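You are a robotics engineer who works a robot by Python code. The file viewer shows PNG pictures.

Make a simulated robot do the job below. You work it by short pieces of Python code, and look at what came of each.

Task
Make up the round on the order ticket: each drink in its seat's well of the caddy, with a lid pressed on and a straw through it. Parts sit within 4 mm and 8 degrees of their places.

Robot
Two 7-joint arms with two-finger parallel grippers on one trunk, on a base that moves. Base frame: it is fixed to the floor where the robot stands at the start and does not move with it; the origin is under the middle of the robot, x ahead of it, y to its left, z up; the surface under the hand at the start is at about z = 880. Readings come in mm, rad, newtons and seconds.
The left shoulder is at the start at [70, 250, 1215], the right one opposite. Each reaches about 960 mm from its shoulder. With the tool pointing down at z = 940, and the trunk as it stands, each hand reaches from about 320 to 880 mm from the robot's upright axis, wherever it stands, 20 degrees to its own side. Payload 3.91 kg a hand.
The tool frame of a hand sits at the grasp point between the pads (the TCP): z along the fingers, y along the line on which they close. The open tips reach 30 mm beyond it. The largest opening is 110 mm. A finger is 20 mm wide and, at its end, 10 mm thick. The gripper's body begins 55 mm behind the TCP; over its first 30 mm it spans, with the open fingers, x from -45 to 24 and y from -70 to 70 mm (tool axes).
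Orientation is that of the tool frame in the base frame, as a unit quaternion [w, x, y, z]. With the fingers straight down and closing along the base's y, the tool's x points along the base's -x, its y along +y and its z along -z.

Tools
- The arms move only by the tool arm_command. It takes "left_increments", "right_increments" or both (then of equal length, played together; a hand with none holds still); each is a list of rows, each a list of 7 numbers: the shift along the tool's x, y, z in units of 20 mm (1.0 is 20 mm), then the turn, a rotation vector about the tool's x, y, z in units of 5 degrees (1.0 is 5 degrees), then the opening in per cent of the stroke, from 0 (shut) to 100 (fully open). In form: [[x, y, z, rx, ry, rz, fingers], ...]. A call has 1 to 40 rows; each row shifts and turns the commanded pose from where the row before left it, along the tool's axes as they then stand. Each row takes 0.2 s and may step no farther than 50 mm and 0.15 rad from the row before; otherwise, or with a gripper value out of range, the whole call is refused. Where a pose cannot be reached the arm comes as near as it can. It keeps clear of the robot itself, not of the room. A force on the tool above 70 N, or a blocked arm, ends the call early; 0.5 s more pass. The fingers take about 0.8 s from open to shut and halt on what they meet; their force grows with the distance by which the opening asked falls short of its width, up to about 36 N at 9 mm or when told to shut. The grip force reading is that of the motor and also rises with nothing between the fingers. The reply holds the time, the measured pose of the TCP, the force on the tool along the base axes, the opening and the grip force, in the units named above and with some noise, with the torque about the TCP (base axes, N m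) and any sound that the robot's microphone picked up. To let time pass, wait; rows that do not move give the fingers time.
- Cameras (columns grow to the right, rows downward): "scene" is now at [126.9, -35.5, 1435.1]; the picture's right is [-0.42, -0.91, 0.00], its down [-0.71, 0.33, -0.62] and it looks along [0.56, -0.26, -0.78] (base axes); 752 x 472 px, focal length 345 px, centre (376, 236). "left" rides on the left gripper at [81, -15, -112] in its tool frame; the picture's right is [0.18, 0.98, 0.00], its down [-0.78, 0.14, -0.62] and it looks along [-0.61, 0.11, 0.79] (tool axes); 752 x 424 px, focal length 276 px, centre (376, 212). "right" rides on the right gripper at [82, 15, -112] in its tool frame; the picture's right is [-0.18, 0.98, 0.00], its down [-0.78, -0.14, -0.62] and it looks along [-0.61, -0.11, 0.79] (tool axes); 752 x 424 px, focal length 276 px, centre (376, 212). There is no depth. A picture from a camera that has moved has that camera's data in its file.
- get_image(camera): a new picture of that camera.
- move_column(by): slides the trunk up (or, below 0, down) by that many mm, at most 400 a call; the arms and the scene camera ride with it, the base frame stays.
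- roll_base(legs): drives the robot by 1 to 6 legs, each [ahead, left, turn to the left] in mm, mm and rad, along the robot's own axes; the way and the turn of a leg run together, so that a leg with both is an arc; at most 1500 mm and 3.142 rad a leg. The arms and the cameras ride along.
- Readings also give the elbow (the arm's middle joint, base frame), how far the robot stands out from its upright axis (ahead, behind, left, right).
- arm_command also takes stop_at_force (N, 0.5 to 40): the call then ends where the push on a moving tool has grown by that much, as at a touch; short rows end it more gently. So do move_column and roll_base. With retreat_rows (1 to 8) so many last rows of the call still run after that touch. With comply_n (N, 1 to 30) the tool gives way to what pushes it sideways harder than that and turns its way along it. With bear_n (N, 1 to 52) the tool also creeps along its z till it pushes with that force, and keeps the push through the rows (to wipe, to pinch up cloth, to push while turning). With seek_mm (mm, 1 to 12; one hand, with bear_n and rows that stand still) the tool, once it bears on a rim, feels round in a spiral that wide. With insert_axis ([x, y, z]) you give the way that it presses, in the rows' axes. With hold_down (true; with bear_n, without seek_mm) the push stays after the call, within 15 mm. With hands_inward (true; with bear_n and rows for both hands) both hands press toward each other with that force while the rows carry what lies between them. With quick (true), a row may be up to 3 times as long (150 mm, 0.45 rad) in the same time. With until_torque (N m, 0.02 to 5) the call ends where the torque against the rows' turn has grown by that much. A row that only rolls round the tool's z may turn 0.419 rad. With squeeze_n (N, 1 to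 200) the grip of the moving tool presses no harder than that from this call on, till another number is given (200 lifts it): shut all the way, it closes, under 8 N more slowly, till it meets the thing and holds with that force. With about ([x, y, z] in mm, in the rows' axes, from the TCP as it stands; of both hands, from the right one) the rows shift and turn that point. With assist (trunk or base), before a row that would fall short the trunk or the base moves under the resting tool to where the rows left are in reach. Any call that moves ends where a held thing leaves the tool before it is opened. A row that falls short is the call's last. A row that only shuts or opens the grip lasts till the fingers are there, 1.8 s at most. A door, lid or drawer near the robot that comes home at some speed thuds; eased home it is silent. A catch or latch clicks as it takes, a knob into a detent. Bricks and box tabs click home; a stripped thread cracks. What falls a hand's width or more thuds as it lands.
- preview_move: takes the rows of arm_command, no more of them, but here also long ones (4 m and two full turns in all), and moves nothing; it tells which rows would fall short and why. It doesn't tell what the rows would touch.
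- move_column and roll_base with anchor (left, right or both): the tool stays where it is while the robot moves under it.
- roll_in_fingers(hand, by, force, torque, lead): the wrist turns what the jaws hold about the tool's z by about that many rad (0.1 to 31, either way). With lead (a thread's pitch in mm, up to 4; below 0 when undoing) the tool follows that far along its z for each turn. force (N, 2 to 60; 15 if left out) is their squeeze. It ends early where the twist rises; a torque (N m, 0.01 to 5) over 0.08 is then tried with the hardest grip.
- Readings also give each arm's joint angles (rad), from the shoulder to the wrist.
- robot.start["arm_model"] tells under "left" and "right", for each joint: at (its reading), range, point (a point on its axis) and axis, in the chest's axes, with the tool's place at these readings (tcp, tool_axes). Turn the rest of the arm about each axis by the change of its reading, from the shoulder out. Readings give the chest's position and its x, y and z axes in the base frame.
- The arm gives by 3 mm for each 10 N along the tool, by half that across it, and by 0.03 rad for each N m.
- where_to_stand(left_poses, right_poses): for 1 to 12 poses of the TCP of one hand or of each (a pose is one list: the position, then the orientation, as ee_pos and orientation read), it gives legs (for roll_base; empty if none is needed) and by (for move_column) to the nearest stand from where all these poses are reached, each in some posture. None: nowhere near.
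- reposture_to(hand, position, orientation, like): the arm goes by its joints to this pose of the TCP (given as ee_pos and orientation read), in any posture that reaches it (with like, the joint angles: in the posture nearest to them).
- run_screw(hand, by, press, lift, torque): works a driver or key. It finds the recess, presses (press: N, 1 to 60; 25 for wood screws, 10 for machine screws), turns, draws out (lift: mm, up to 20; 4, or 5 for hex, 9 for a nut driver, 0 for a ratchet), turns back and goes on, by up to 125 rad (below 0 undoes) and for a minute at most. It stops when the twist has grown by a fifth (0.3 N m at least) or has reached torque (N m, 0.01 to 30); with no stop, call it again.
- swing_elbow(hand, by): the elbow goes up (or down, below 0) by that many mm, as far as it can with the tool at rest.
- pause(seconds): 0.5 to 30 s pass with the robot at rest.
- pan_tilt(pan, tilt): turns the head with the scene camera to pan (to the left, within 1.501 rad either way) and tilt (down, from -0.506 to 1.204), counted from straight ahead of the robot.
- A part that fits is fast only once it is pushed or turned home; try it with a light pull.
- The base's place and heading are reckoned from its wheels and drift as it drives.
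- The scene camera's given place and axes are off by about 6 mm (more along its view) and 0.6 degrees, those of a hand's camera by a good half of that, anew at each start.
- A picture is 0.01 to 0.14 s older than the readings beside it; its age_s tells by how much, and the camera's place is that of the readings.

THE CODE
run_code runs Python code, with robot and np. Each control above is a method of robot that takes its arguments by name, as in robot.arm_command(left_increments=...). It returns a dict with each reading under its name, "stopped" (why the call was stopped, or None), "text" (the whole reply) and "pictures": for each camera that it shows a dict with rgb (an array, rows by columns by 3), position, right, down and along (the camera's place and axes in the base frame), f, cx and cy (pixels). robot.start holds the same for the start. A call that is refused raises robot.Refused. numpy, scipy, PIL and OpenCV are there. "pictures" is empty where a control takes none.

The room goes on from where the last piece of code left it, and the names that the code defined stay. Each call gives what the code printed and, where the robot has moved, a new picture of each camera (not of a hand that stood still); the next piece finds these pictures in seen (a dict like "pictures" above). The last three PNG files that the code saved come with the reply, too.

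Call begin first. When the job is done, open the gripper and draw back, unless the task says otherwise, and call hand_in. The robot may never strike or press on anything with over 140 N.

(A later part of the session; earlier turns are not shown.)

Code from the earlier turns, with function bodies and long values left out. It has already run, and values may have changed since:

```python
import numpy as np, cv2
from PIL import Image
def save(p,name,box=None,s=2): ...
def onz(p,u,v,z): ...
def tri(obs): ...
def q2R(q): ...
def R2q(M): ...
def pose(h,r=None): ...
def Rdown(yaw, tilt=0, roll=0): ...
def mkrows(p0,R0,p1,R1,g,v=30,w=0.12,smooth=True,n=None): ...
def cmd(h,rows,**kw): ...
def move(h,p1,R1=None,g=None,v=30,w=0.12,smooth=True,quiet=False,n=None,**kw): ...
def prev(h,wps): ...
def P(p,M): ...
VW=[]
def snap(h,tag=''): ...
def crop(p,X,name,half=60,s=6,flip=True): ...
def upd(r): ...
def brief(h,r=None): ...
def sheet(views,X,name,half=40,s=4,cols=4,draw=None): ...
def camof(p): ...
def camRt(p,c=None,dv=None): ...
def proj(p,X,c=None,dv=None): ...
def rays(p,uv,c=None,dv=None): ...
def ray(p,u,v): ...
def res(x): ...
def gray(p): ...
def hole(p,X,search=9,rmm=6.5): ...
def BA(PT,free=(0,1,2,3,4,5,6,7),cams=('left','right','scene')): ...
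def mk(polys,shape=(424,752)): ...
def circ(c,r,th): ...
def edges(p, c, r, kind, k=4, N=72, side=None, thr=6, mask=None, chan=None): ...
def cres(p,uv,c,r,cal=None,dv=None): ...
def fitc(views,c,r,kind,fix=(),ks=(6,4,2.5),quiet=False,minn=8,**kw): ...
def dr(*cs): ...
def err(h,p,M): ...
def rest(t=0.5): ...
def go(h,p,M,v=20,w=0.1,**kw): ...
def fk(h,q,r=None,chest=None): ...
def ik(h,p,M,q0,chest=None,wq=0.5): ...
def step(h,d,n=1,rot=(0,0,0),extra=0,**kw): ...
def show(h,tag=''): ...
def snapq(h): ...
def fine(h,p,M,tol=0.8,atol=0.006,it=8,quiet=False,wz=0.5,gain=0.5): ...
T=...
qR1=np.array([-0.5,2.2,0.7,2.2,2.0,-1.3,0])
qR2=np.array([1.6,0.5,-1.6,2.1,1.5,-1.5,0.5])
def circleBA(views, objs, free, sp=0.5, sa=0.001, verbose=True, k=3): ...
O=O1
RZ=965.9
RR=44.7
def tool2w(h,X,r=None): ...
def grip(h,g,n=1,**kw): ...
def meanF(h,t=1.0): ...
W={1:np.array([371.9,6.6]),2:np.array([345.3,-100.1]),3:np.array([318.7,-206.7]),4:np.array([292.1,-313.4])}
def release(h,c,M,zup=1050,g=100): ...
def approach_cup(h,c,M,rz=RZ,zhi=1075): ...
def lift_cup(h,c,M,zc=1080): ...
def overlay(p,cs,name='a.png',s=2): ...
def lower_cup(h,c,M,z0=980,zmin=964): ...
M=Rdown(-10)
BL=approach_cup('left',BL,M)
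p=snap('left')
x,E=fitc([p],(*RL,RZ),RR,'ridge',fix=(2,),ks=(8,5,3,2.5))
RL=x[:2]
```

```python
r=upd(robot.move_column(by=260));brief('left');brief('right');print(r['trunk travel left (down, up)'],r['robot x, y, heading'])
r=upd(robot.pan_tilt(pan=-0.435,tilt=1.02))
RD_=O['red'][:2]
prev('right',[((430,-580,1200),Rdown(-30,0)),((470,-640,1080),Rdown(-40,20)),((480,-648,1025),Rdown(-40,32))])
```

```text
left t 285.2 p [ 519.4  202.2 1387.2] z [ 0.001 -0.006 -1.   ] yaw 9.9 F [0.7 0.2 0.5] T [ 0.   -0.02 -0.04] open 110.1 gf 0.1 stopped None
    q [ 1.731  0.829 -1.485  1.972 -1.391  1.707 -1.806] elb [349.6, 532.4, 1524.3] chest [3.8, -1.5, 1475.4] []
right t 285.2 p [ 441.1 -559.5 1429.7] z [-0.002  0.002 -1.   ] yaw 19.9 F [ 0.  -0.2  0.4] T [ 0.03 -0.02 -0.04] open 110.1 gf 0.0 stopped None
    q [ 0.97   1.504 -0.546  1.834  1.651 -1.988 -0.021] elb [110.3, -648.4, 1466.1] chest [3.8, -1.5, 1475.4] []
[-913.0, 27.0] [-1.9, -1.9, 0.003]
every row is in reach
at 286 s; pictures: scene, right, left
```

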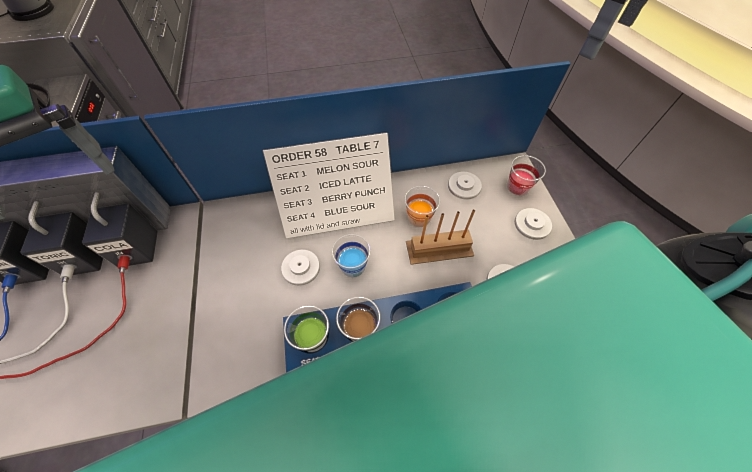

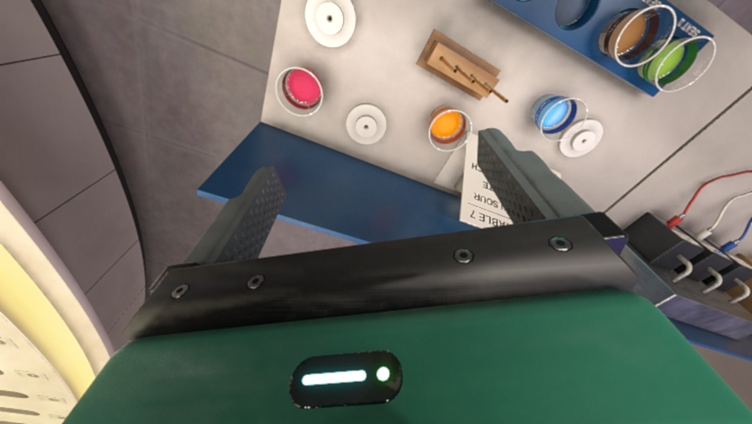

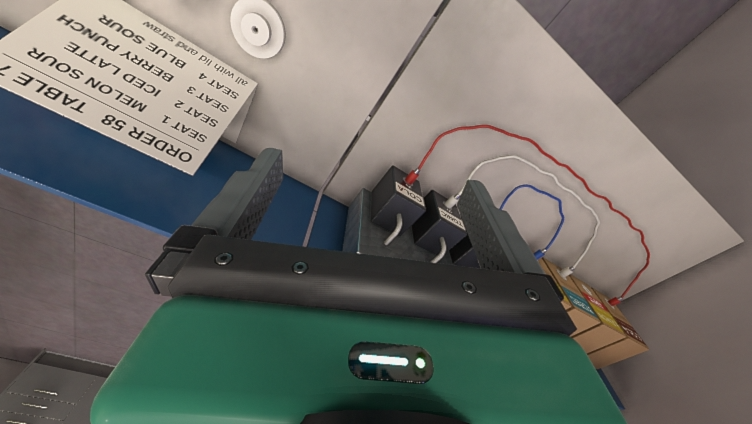

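```python
move('right',(430,-580,1200),Rdown(-30,0),v=22)
move('right',(465,-640,1080),Rdown(-30,20),v=14,w=0.06)
move('right',(475,-655,1020),Rdown(-30,33),v=8,w=0.05);rest()
p=snap('right');crop(p,(*RD_,930),'a.png',60,7)
x,E=fitc([p],(*RD_,RZ),RR,'ridge',fix=(2,3),ks=(8,5,3,2.5))
```

```text
right t 289.8 p [ 432.1 -579.8 1200.6] z [-0.002  0.001 -1.   ] yaw -30.0 F [ 0.6  0.1 -0.3] T [ 0.02 -0.01 -0.02] open 110.1 gf 0.0 stopped None
    q [ 0.62   1.625 -0.876  1.861  1.539 -1.309  0.78 ] elb [76.4, -652.2, 1489.8] chest [3.5, -1.6, 1475.5] []
right t 293.2 p [ 461.4 -641.3 1080.6] z [ 0.296 -0.167 -0.941] yaw -30.2 F [ 0.2 -0.1  0.4] T [-0.02  0.01 -0.02] open 110.1 gf 0.1 stopped None
    q [ 0.457  1.546 -1.023  1.717  1.129 -0.773  0.925] elb [91.5, -650.0, 1457.9] chest [3.5, -2.1, 1475.5] []
right t 296.1 p [ 476.6 -655.2 1020.5] z [ 0.475 -0.279 -0.835] yaw -29.8 F [ 0.2 -0.8  0.4] T [0.02 0.03 0.01] open 110.1 gf 0.1 stopped None
    q [ 0.349  1.45  -1.054  1.639  0.597 -0.574  1.339] elb [103.9, -646.4, 1416.2] chest [3.5, -2.1, 1475.6] []
view 43 right 
[ 537.6 -695.3  965.9   44.7] n 72 views 1 med res 0.12
at 297 s; pictures: scene, right, a.png
```

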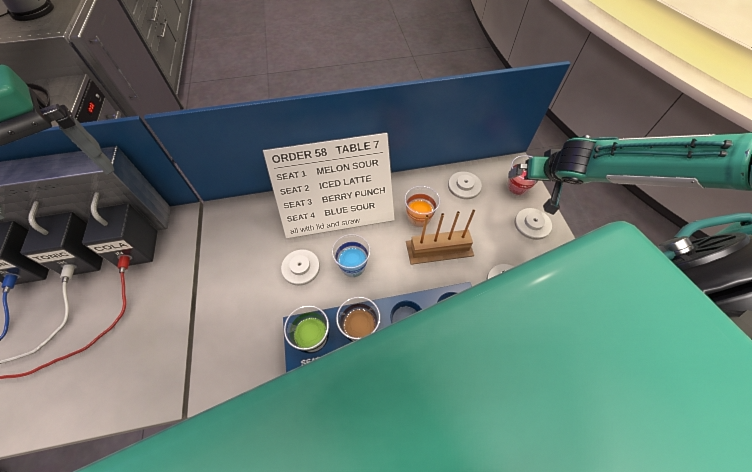

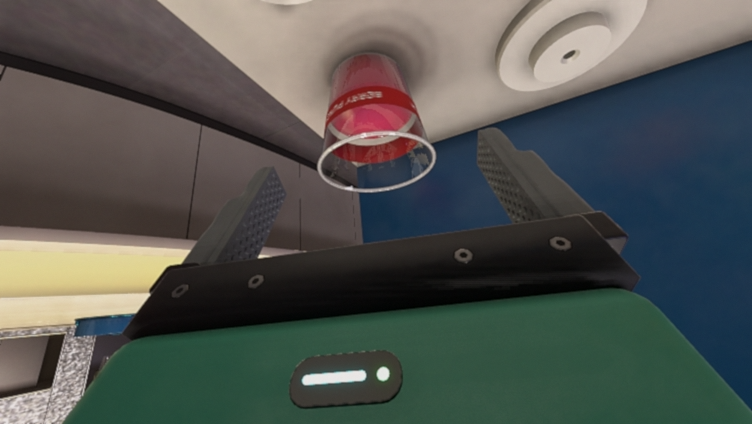

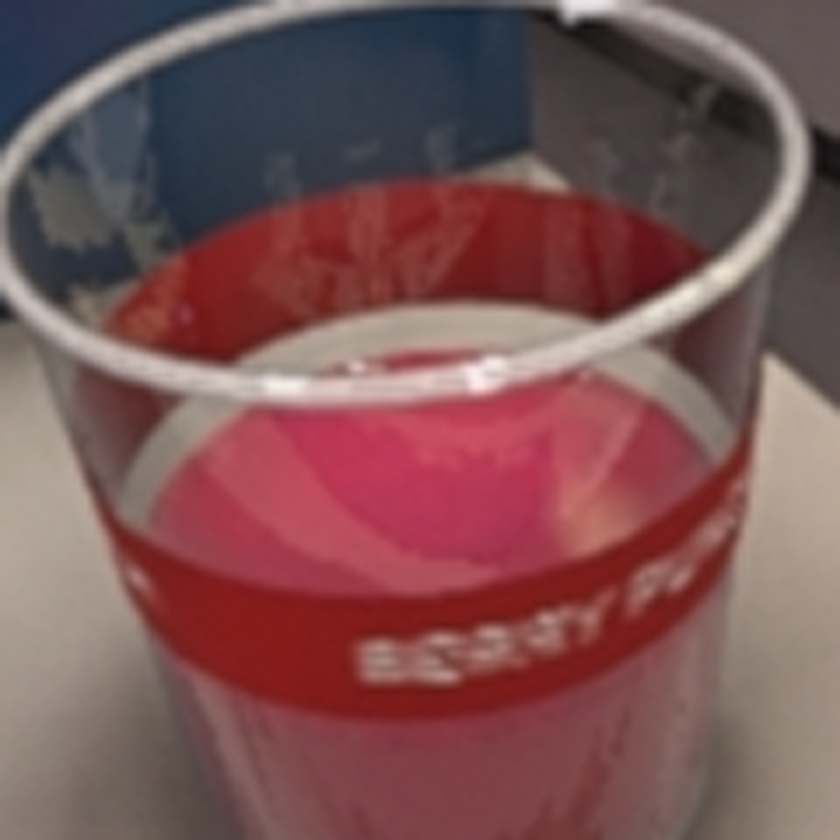

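```python
M=Rdown(-14)
move('right',(480,-655,1085),Rdown(-20,10),v=10,w=0.06,quiet=True)
route=[((*RD_,1075),M),((*RD_,962),M),((*RD_,1030),M),((430,-620,1030),Rdown(20)),((330,-520,1030),Rdown(76)),((305,-420,1030),Rdown(76)),((305,-310,1030),Rdown(76)),((*W[3],1030),Rdown(76)),((*W[3],970),Rdown(76)),((*W[3],1080),Rdown(76))]
prev('right',route)
RD_=approach_cup('right',RD_,M)
```

```text
every row is in reach
right t 300.6 p [ 538.2 -697.2 1075.5] z [-0.007 -0.007 -1.   ] yaw -13.8 F [0.1 0.2 0.1] T [ 0.   -0.04  0.  ] open 110.1 gf 0.0 stopped None
    q [ 0.742  1.197 -0.951  1.101  1.389 -1.3    0.084] elb [185.8, -617.7, 1370.5] chest [3.3, -1.9, 1483.1] []
view 44 right 
[ 538.  -694.2  965.9   44.8] n 72 views 1 med res 0.06
fine 2 err [-0.2  0.7 -0.7] [0.002 0.002 0.   ]
view 45 right 
[ 538.5 -695.   965.9   44.4] n 72 views 1 med res 0.12
right t 307.7 p [ 536.7 -693.6  961.6] z [-0.    -0.002 -1.   ] yaw -14.0 F [ 0.1  1.2 -0.4] T [-0.02  0.01 -0.01] open 110.1 gf 0.1 stopped None
    q [ 0.661  1.016 -0.948  0.834  1.367 -1.136 -0.038] elb [217.3, -580.6, 1313.1] chest [3.6, -1.8, 1483.1] []
fine 2 err [-0.1  0.3 -0.7] [0.002 0.002 0.   ]
at 309 s; pictures: scene, right
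```

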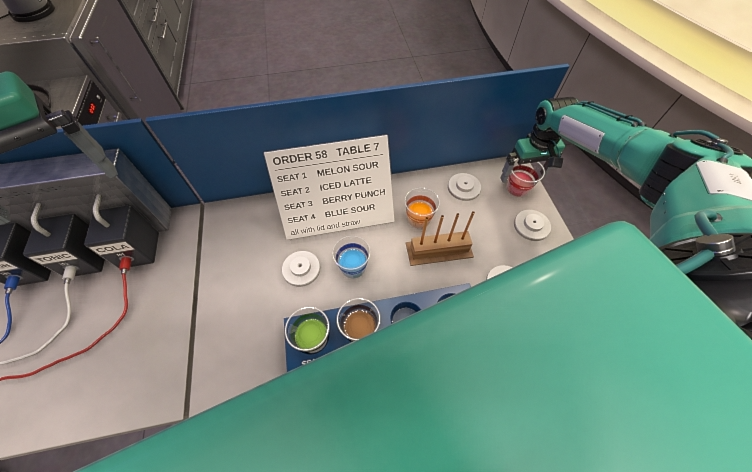

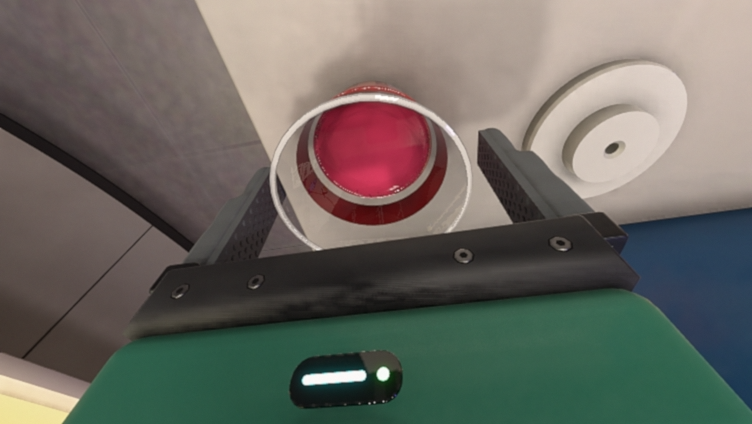

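```python
lift_cup('right',RD_,M,1030)
move('right',(430,-620,1030),Rdown(20),v=12,w=0.07)
move('right',(325,-520,1030),Rdown(76),v=12,w=0.07)
prev('right',route[5:])
```

```text
right t 309.6 p [ 540.1 -694.4  961.4] z [-0.    -0.002 -1.   ] yaw -14.0 F [ 0.3  0.6 -0.6] T [0.01 0.01 0.  ] open 98.8 gf 0.1 stopped None
    q [ 0.667  1.011 -0.946  0.826  1.367 -1.14  -0.044] elb [217.2, -577.3, 1311.6] chest [3.5, -1.7, 1483.1] []
right t 311.4 p [ 537.9 -694.3  960.8] z [ 0.002  0.002 -1.   ] yaw -14.3 F [-0.2 -0.2 -0.2] T [-0.05  0.01  0.02] open 85.2 gf 8.5 stopped None
    q [ 0.665  1.012 -0.944  0.829  1.368 -1.141 -0.037] elb [218.9, -582.2, 1312.8] chest [6.2, -1.0, 1482.4] []
weight [ 0.02  0.77 -1.23] 84.9
view 46 right 
[ 539.9 -694.8  980.8   43.9] n 42 views 1 med res 0.38
[ 539.7 -695.   978.3]
right t 316.7 p [ 537.6 -694.7 1030.2] z [-0.007 -0.005 -1.   ] yaw -13.9 F [-0.5  0.2 -0.7] T [-0.03 -0.05  0.  ] open 84.9 gf 8.0 stopped None
    q [ 0.702  1.138 -0.958  1.023  1.382 -1.232  0.051] elb [195.8, -604.3, 1353.1] chest [6.0, -1.1, 1482.0] []
right t 320.3 p [ 429.1 -620.6 1029. ] z [ 0.002  0.    -1.   ] yaw 19.8 F [ 0.6 -0.6 -1.1] T [0.02 0.03 0.  ] open 84.9 gf 7.9 stopped None
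    q [ 0.447  1.419 -1.007  1.564  1.414 -1.016 -0.204] elb [111.9, -642.4, 1415.9] chest [3.5, -1.9, 1483.0] []
right t 325.0 p [ 324.2 -519.6 1030.2] z [ 0.009 -0.005 -1.   ] yaw 76.2 F [ 0.   0.1 -1.3] T [-0.01  0.    0.  ] open 84.9 gf 8.2 stopped None
    q [ 0.3    1.587 -1.11   2.005  1.157 -0.84  -0.744] elb [81.9, -649.6, 1474.3] chest [3.1, -1.7, 1483.0] []
every row is in reach
at 325 s; pictures: scene, right
```

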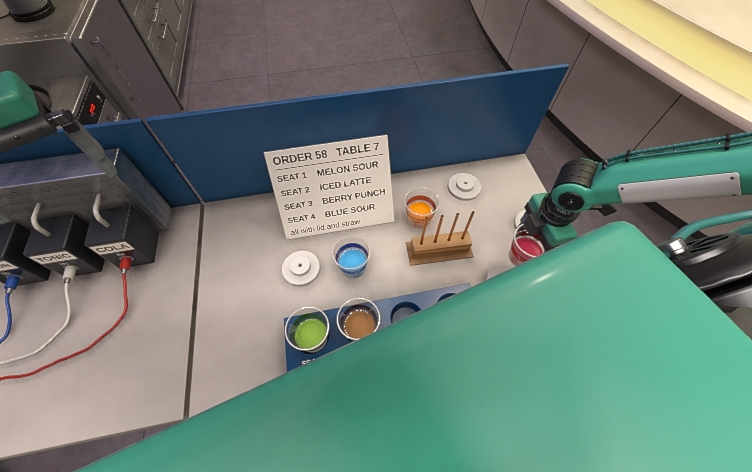

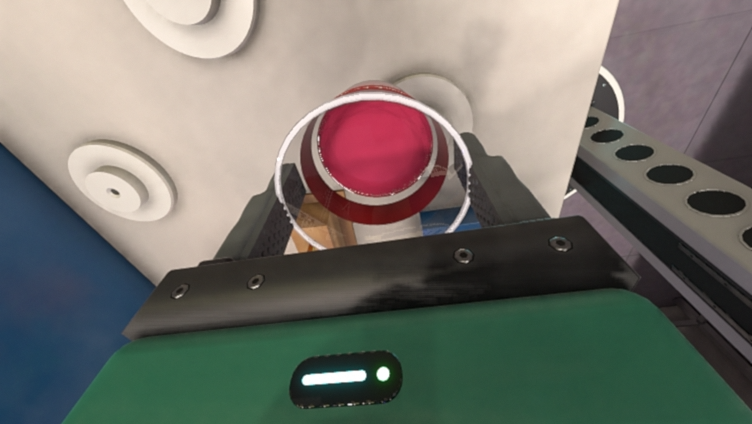

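```python
M=Rdown(76)
for c in [(305,-420),(303,-315),tuple(W[3])]:
    r=move('right',(*c,1030),M,v=10)
    assert not r['stopped'] and np.linalg.norm(pose('right')[0][:2]-c)<6
rest(1)
p=snap('right')
overlay(p,[(*W[k],915,39) for k in (3,4)])
x,E=fitc([p],(*W[3],1035),RR,'ridge',fix=(2,),ks=(8,5,3,2.5));print(pose('right')[0])
```

```text
right t 328.5 p [ 306.1 -420.9 1030.3] z [-0.003  0.    -1.   ] yaw 76.2 F [-0.2  1.  -0.8] T [ 0.01 -0.01  0.02] open 84.9 gf 7.5 stopped None
    q [ 0.288  1.468 -1.103  2.194  0.935 -1.012 -0.445] elb [96.2, -645.3, 1429.8] chest [3.1, -1.4, 1483.1] []
right t 332.8 p [ 303.  -312.4 1031.8] z [-0.003  0.    -1.   ] yaw 75.6 F [ 0.6 -0.8  0. ] T [ 0.02 -0.02 -0.05] open 84.9 gf 7.6 stopped None
    q [ 0.37   1.227 -1.171  2.299  0.784 -1.276 -0.208] elb [132.0, -622.2, 1342.6] chest [4.2, -0.6, 1482.1] []
right t 336.6 p [ 319.5 -208.  1029.2] z [-0.004  0.002 -1.   ] yaw 76.0 F [-0.7  0.2 -0.7] T [ 0.    0.   -0.01] open 84.9 gf 7.6 stopped None
    q [ 0.435  0.904 -1.204  2.269  0.705 -1.536 -0.082] elb [187.4, -554.2, 1247.4] chest [3.7, 0.1, 1482.7] []
view 47 right 
[ 319.5 -210.7 1035.    41.9] n 42 views 1 med res 0.30
[ 319.4 -208.1 1029.2]
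at 338 s; pictures: scene, right, a.png
```

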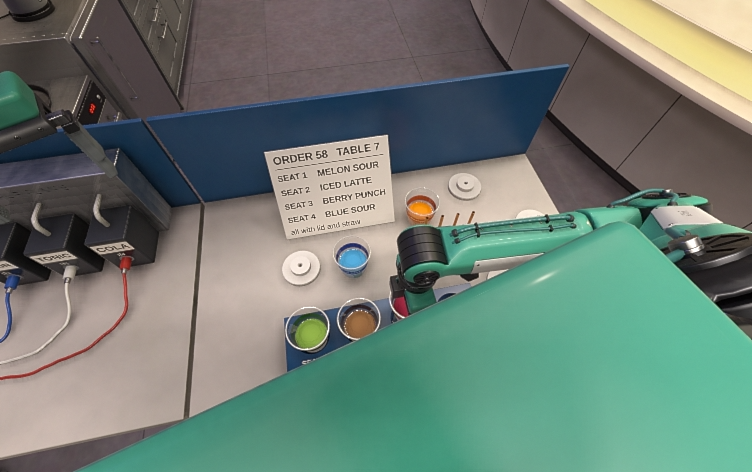

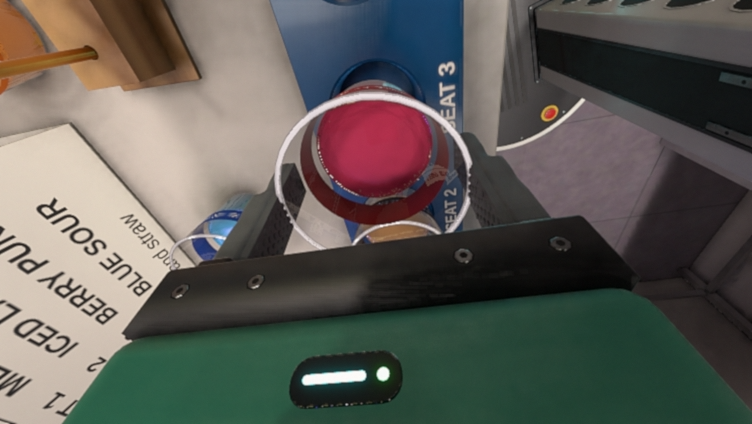

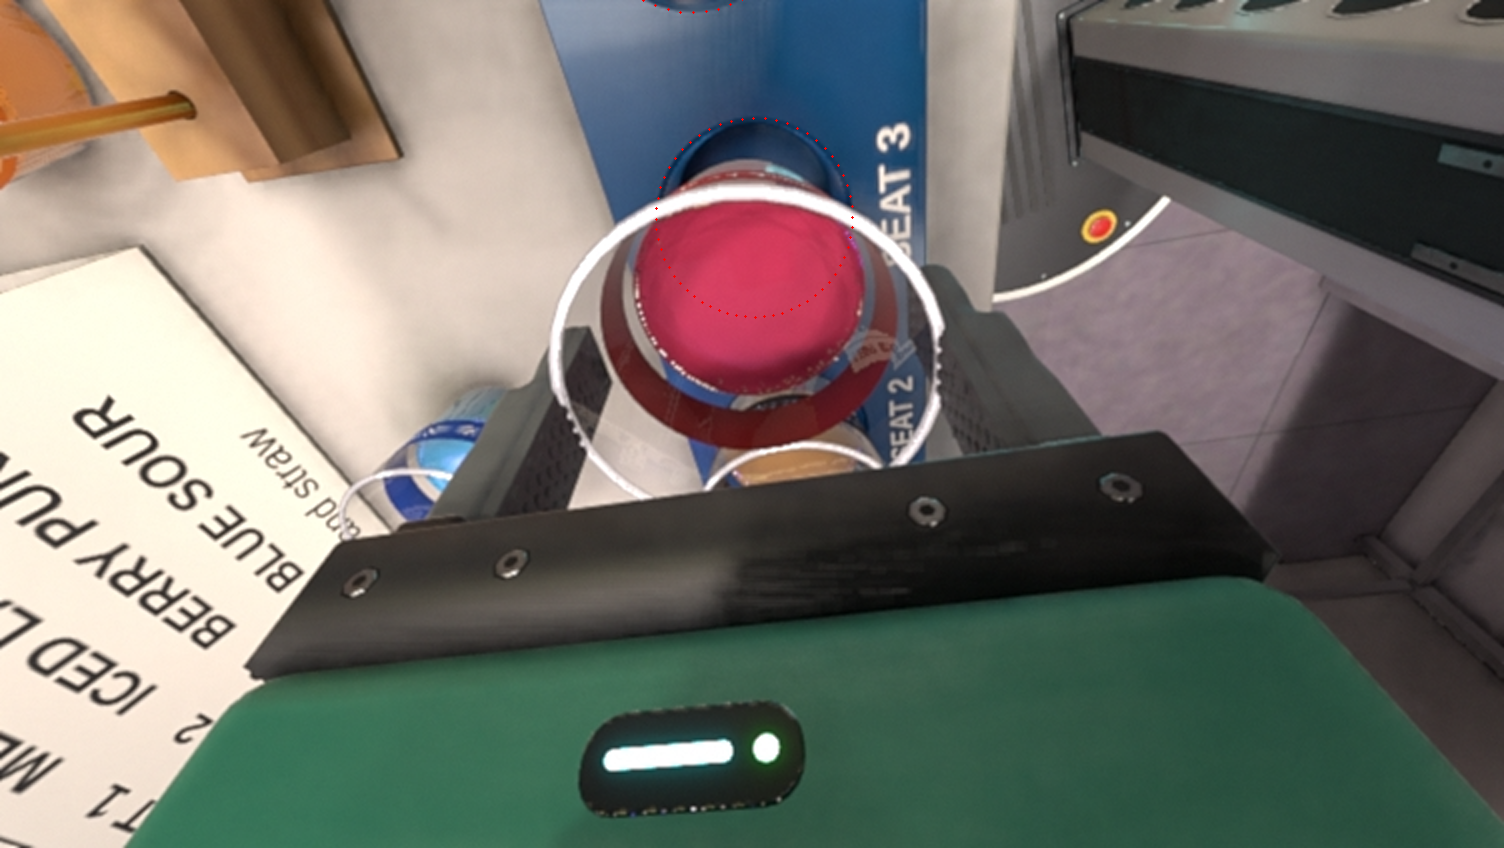

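```python
lower_cup('right',W[3],M,z0=979,zmin=963);brief('right')
```

```text
fine 2 err [ 0.3 -0.8  0.3] [-0.001 -0.006 -0.001]
right t 342.3 p [ 319.6 -207.5  980.1] z [ 0.005  0.004 -1.   ] yaw 76.1 F [-0.4  0.4 -1. ] T [-0.01 -0.01  0.01] open 84.9 gf 8.0 stopped None
    q [ 0.384  0.878 -1.239  2.161  0.627 -1.435 -0.112] elb [177.0, -546.7, 1234.5] chest [3.5, 0.0, 1482.8] []
fine 2 err [-0.6  0.  -0.3] [0.    0.003 0.004]
F0 [-0.09 -0.1  -1.51]
[ 318.1 -205.6  977. ] [-0.1  -0.39 -1.49]
[ 317.7 -206.8  974.8] [ 0.02  0.   -1.11]
[ 318.7 -207.5  971.4] [-0.04 -0.11 -1.22]
[ 318.8 -206.1  971.1] [-0.3   0.07 -1.5 ]
[ 316.7 -207.7  970.4] [-0.92  0.22  4.71]
right t 349.6 p [ 316.7 -207.7  970.4] z [ 0.001 -0.002 -1.   ] yaw 75.8 F [-1.4  0.8  3.9] T [ 0.    0.08 -0.05] open 85.0 gf 8.5 stopped None
    q [ 0.375  0.871 -1.243  2.138  0.62  -1.422 -0.113] elb [179.6, -544.3, 1233.2] chest [4.2, -0.0, 1482.7] []
at 350 s; pictures: scene, right
```

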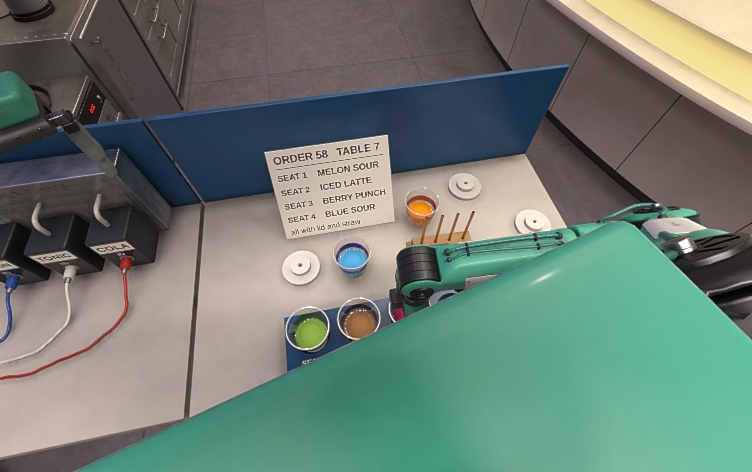

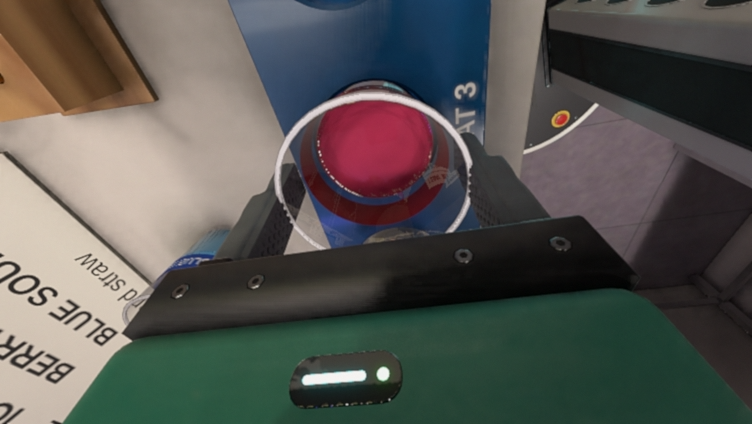

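```python
release('right',W[3],M,1075);rest()
p=snap('right')
for k in (2,3): x,E=fitc([p],(*W[k],974),RR,'ridge',fix=(3,),ks=(8,5,3,2.5))
prev('right',[((*RL,1075),M),((*RL,962),M),((*RL,1075),M),((400,-235,1075),M),((*W[4],1075),M),((*W[4],970),M)])
RL=approach_cup('right',RL,M)
```

```text
right t 351.1 p [ 316.7 -208.1  970.3] z [-0.003  0.    -1.   ] yaw 75.8 F [0.5 0.3 0.1] T [-0.02  0.01  0.  ] open 110.0 gf 0.1 stopped None
    q [ 0.375  0.871 -1.243  2.138  0.621 -1.424 -0.113] elb [178.4, -544.0, 1231.0] chest [4.1, 0.6, 1482.2] []
right t 355.0 p [ 318.2 -206.9 1073.8] z [ 0.005 -0.004 -1.   ] yaw 75.8 F [-0.2  0.6  0.6] T [0.01 0.01 0.01] open 110.0 gf 0.0 stopped None
    q [ 0.471  0.916 -1.159  2.367  0.768 -1.635 -0.04 ] elb [194.7, -557.1, 1253.3] chest [4.2, 0.6, 1482.2] []
view 48 right 
[346.1 -98.8 973.4  44.7] n 39 views 1 med res 0.04
[ 318.7 -207.1  972.5   44.7] n 72 views 1 med res 0.28
every row is in reach
right t 359.4 p [ 504.7 -150.2 1077.1] z [-0.002  0.006 -1.   ] yaw 75.9 F [ 0.  -0.7 -0.2] T [0.01 0.02 0.04] open 110.0 gf 0.1 stopped None
    q [ 0.737  0.609 -1.091  1.868  0.923 -1.682 -0.272] elb [303.2, -464.7, 1238.7] chest [5.3, 0.2, 1481.0] []
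view 49 right 
[ 506.1 -149.1  965.9   44.6] n 72 views 1 med res 0.14
fine 4 err [0.7 1.9 0.2] [-0.001  0.002 -0.001]
view 50 right 
[ 505.2 -148.6  965.9   44.5] n 72 views 1 med res 0.22
right t 367.2 p [ 506.3 -146.2  961.2] z [ 0.002  0.001 -1.   ] yaw 76.2 F [-0.9 -0.1  0.2] T [0.01 0.02 0.02] open 110.0 gf 0.1 stopped None
    q [ 0.632  0.548 -1.166  1.648  0.787 -1.468 -0.353] elb [285.7, -442.9, 1206.6] chest [5.1, 0.2, 1481.0] []
fine 1 err [0.3 0.2 0. ] [-0.001  0.002 -0.001]
at 368 s; pictures: scene, right
```

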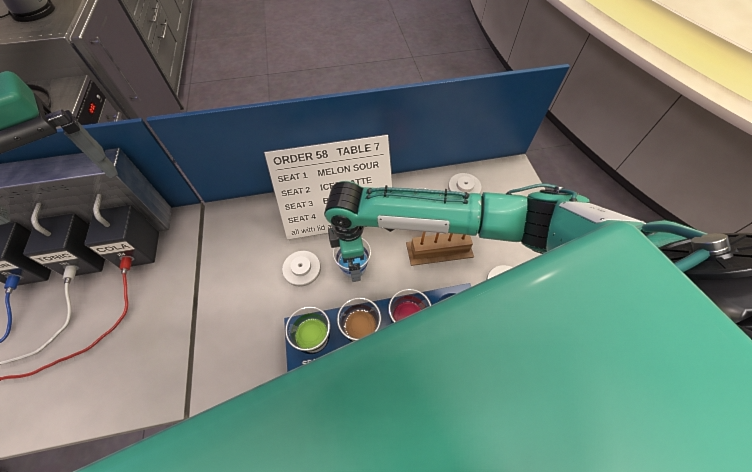

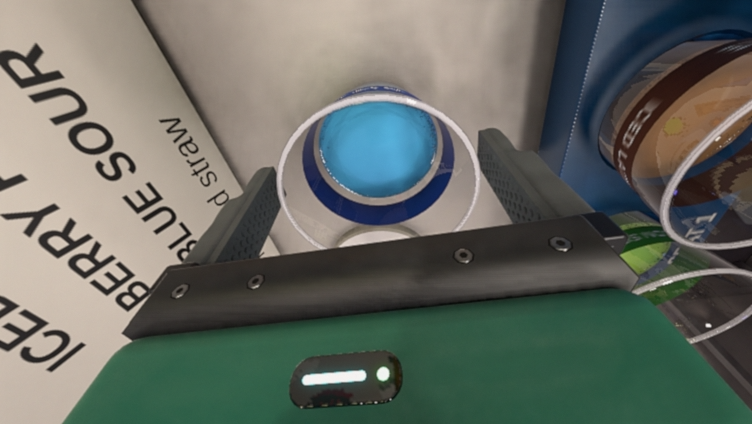

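```python
lift_cup('right',RL,M,1078)
for c in [(400,-235),tuple(W[4])]:
    r=move('right',(*c,1078),M,v=10)
    assert not r['stopped'] and np.linalg.norm(pose('right')[0][:2]-c)<6
move('right',(*W[4],1030),M,v=8)
rest(1)
p=snap('right')
overlay(p,[(*W[k],915,39) for k in (4,)])
x,E=fitc([p],(*W[4],pose('right')[0][2]+3),RR,'ridge',fix=(2,),ks=(8,5,3,2.5));print(pose('right')[0])
```

```text
right t 368.7 p [ 506.  -148.3  961.7] z [-0.002 -0.001 -1.   ] yaw 76.2 F [0.1 0.9 0.1] T [0.   0.   0.01] open 101.1 gf 0.0 stopped None
    q [ 0.632  0.552 -1.166  1.651  0.792 -1.47  -0.353] elb [285.3, -443.7, 1203.4] chest [5.2, 0.2, 1481.0] []
right t 370.9 p [ 505.7 -148.8  962. ] z [-0.006 -0.002 -1.   ] yaw 75.9 F [ 0.6  0.3 -0.3] T [ 0.02 -0.02 -0.01] open 83.5 gf 6.9 stopped None
    q [ 0.634  0.552 -1.164  1.651  0.794 -1.473 -0.354] elb [281.8, -443.0, 1205.5] chest [5.2, 0.2, 1481.0] []
weight [-0.06 -0.4  -0.94] 83.5
view 51 right 
[ 503.9 -151.6  982.    43.6] n 35 views 1 med res 0.61
[ 505.4 -150.7  977.5]
right t 377.6 p [ 504.7 -148.9 1078.4] z [ 0.006  0.002 -1.   ] yaw 75.9 F [ 0.2 -0.2 -0.9] T [ 0.03  0.   -0.02] open 83.5 gf 6.9 stopped None
    q [ 0.74   0.607 -1.096  1.873  0.918 -1.681 -0.265] elb [307.1, -462.4, 1239.1] chest [5.3, 0.1, 1481.4] []
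right t 381.9 p [ 401.6 -234.7 1078.2] z [-0.007 -0.001 -1.   ] yaw 76.0 F [ 0.   0.3 -0.1] T [ 0.01  0.   -0.04] open 83.5 gf 6.6 stopped None
    q [ 0.572  0.918 -1.065  2.182  0.925 -1.604 -0.227] elb [217.9, -555.6, 1273.2] chest [5.7, -0.2, 1482.4] []
right t 387.0 p [ 292.6 -313.2 1078.6] z [ 0.     0.003 -1.   ] yaw 75.9 F [ 0.8  0.  -1.2] T [ 0.02 -0.01 -0.01] open 83.5 gf 6.6 stopped None
    q [ 0.347  1.292 -1.075  2.417  0.845 -1.342 -0.197] elb [122.5, -629.1, 1369.2] chest [3.9, -1.1, 1482.1] []
right t 389.5 p [ 289.2 -314.3 1030.8] z [ 0.     0.003 -1.   ] yaw 75.9 F [ 0.1 -0.4 -0.7] T [ 0.01 -0.01  0.02] open 83.5 gf 7.4 stopped None
    q [ 0.29   1.237 -1.119  2.321  0.75  -1.276 -0.209] elb [120.1, -621.8, 1341.6] chest [3.9, -1.1, 1482.1] []
view 52 right 
[ 290.1 -314.4 1033.6   44.4] n 34 views 1 med res 0.51
[ 289.5 -314.4 1030.6]
at 390 s; pictures: scene, right, a.png
```

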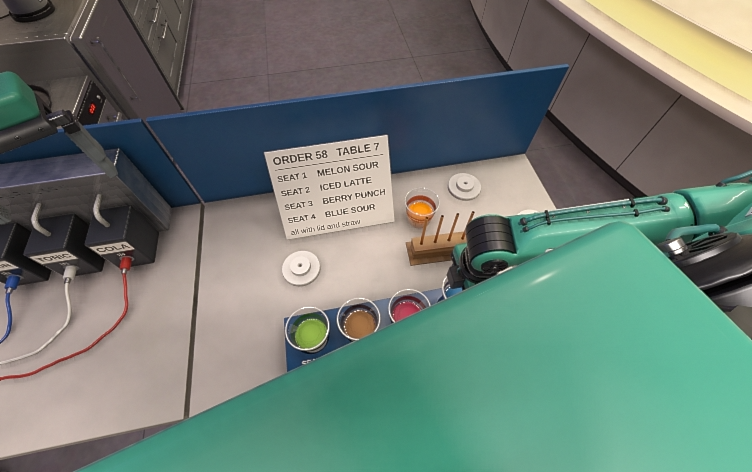

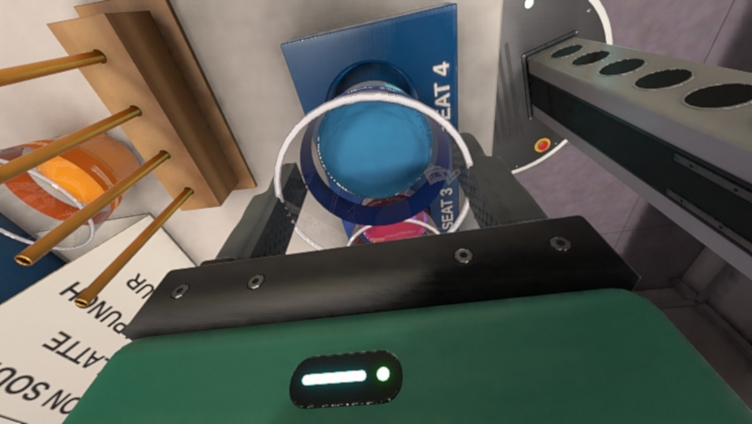

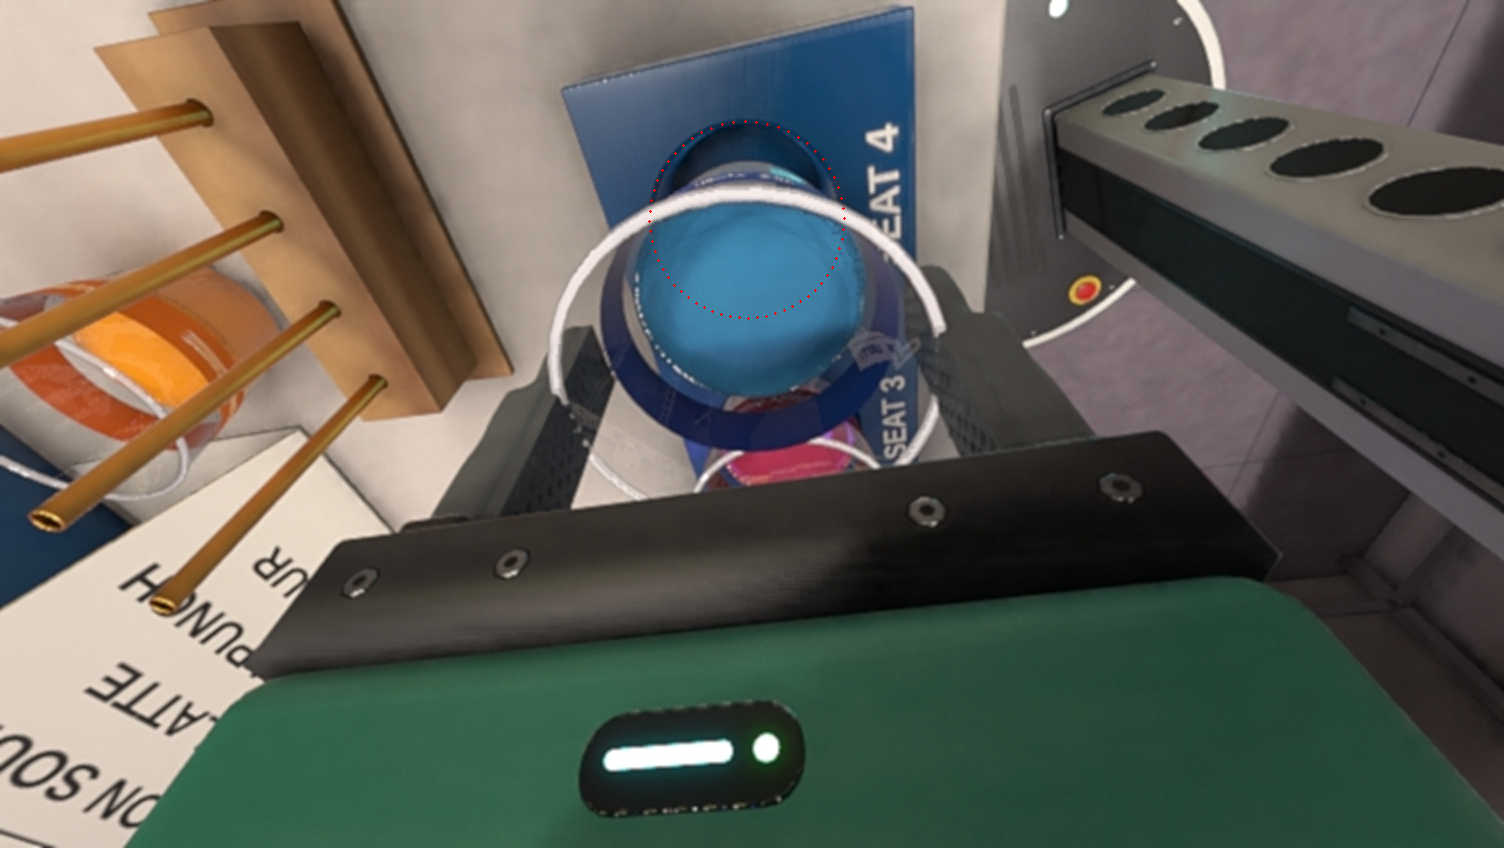

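```python
lower_cup('right',W[4],M,z0=980,zmin=963);brief('right')
```

```text
fine 2 err [-0.2 -0.1  0.3] [ 0.     0.003 -0.001]
right t 394.3 p [ 292.4 -313.7  979. ] z [ 0.003 -0.    -1.   ] yaw 76.0 F [-0.3  0.5 -1.3] T [0.   0.03 0.  ] open 83.5 gf 6.8 stopped None
    q [ 0.25   1.166 -1.15   2.201  0.672 -1.211 -0.229] elb [119.6, -612.2, 1315.6] chest [4.0, -1.0, 1482.0] []
fine 0 err [-0.3  0.3  1. ] [ 0.     0.003 -0.001]
F0 [ 0.06 -0.09 -1.31]
[ 293.2 -313.9  977.1] [-0.09 -0.07 -1.14]
[ 292.1 -313.5  976.1] [ 0.02 -0.07 -0.95]
[ 291.  -313.6  974.1] [ 0.14 -0.27 -1.08]
[ 291.1 -314.4  973.3] [ 0.13 -0.34 -1.52]
[ 292.7 -310.9  970.3] [-0.11 -0.39 -1.65]
[ 293.6 -313.7  970.4] [0.57 0.45 1.42]
right t 401.6 p [ 293.6 -313.7  970.4] z [-0.004  0.005 -1.   ] yaw 75.9 F [0.1 0.6 1.4] T [-0.06 -0.05  0.  ] open 83.5 gf 7.1 stopped None
    q [ 0.244  1.152 -1.155  2.173  0.672 -1.197 -0.241] elb [120.7, -604.3, 1312.1] chest [3.8, -0.7, 1482.1] []
at 402 s; pictures: scene, right
```

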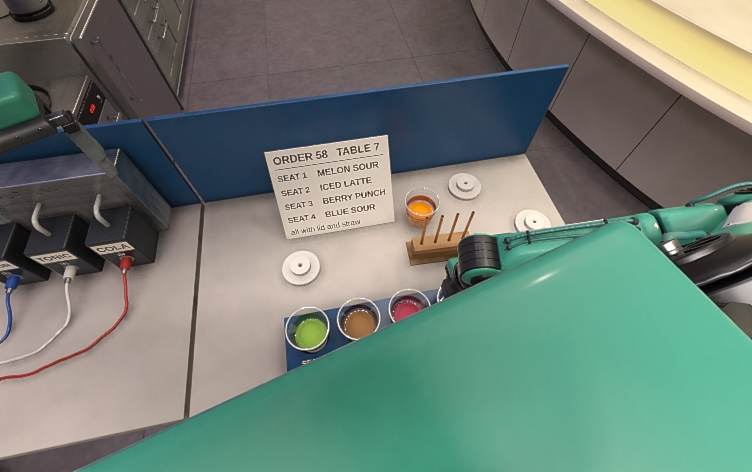

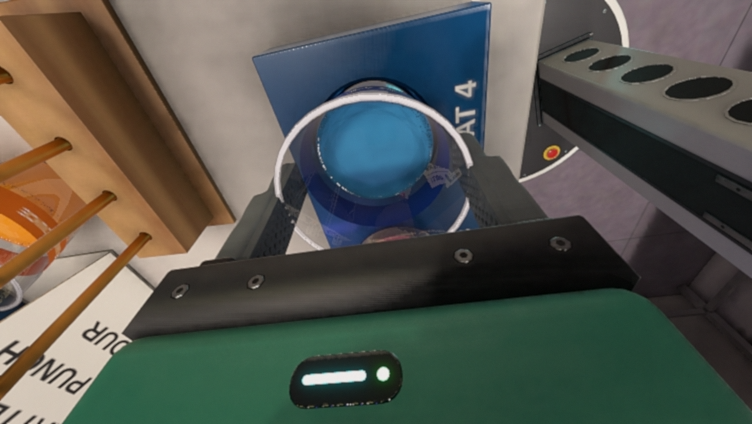

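```python
release('right',W[4],M,1060);rest()
n0=len(VW)
snap('right')
wps=[((310,-245,1065),Rdown(20)),((330,-160,1065),Rdown(-14,-8)),((355,-60,1065),Rdown(-14,-8)),((360,-40,1065),Rdown(76)),((335,-150,1065),Rdown(76))]
prev('right',wps)
ims=[]
for p_,M_ in wps:
    move('right',p_,M_,v=15,w=0.12);rest();ims.append(snap('right')['rgb'])
RIM={}
for k in W:
    x,E=fitc(VW[n0:],(*W[k],974),RR,'ridge',ks=(8,5,3,2.5));RIM[k]=x;print('   off well',x[:2]-W[k])
ims.append(VW[n0]['rgb'])
Image.fromarray(np.vstack([np.hstack(ims[:2]),np.hstack(ims[2:4]),np.hstack(ims[4:])])).save('a.png')
```

```text
right t 403.4 p [ 291.9 -313.8  968.5] z [ 0.002  0.001 -1.   ] yaw 76.0 F [ 0.9  0.3 -0.6] T [ 0.02 -0.03 -0.04] open 109.9 gf 0.1 stopped None
    q [ 0.241  1.148 -1.157  2.171  0.661 -1.196 -0.236] elb [121.5, -607.6, 1307.3] chest [3.8, -0.9, 1482.1] []
right t 407.1 p [ 293.5 -311.9 1059.3] z [-0.008 -0.003 -1.   ] yaw 75.9 F [-0.2  0.3 -0.1] T [ 0.02  0.   -0.02] open 109.9 gf 0.1 stopped None
    q [ 0.318  1.262 -1.08   2.377  0.81  -1.33  -0.208] elb [123.5, -625.9, 1354.1] chest [4.1, -0.9, 1482.1] []
view 53 right 
every row is in reach
right t 410.4 p [ 309.1 -244.7 1064.4] z [-0.001 -0.004 -1.   ] yaw 20.0 F [ 0.4  0.  -0.3] T [ 0.    0.01 -0.01] open 109.9 gf 0.1 stopped None
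    q [ 0.286  1.    -0.979  2.374  0.75  -1.592  0.812] elb [146.4, -577.8, 1265.8] chest [4.7, -1.4, 1482.8] []
view 54 right 
right t 413.7 p [ 329.3 -161.4 1065.8] z [-0.132  0.036 -0.991] yaw -14.0 F [ 0.6 -1.3 -0.3] T [-0.01  0.01 -0.01] open 109.9 gf 0.1 stopped None
    q [ 0.354  0.703 -0.958  2.248  0.84  -1.806  1.426] elb [191.5, -495.7, 1191.6] chest [5.0, -0.9, 1483.3] []
view 55 right 
right t 416.9 p [ 356.   -61.  1065.8] z [-0.132  0.034 -0.991] yaw -14.0 F [-0.5 -0.3 -0.4] T [-0.01  0.01 -0.04] open 109.9 gf 0.1 stopped None
    q [ 0.597  0.48  -1.206  2.086  0.881 -1.791  1.614] elb [279.4, -418.1, 1185.5] chest [5.0, 1.1, 1483.6] []
view 56 right 
right t 421.6 p [ 360.6  -37.9 1065.6] z [-0.006 -0.002 -1.   ] yaw 76.4 F [-0.6  0.6 -0.4] T [0.   0.03 0.01] open 109.9 gf 0.2 stopped None
    q [ 0.89   0.459 -1.555  2.093  0.901 -1.621  0.279] elb [355.4, -408.2, 1253.3] chest [5.2, 0.2, 1482.3] []
view 57 right 
right t 424.9 p [ 333.3 -150.6 1063.1] z [ 0.002 -0.003 -1.   ] yaw 76.2 F [-0.4 -0.6  0.7] T [ 0.01 -0.02  0.03] open 109.9 gf 0.1 stopped None
    q [ 0.86   0.782 -1.583  2.281  0.848 -1.52   0.192] elb [295.6, -521.4, 1288.1] chest [5.6, 0.1, 1482.0] []
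view 58 right 
[373.2   7.2 973.2  44.9] n 241 views 4 med res 0.46
   off well [1.341 0.56 ]
[346.2 -99.3 971.9  44.9] n 271 views 5 med res 0.51
   off well [0.922 0.755]
[ 318.3 -207.6  973.8   44.5] n 259 views 5 med res 0.42
   off well [-0.422 -0.865]
[ 292.5 -312.5  974.2   44.5] n 250 views 4 med res 0.33
   off well [0.392 0.926]
at 425 s; pictures: scene, right, a.png
```

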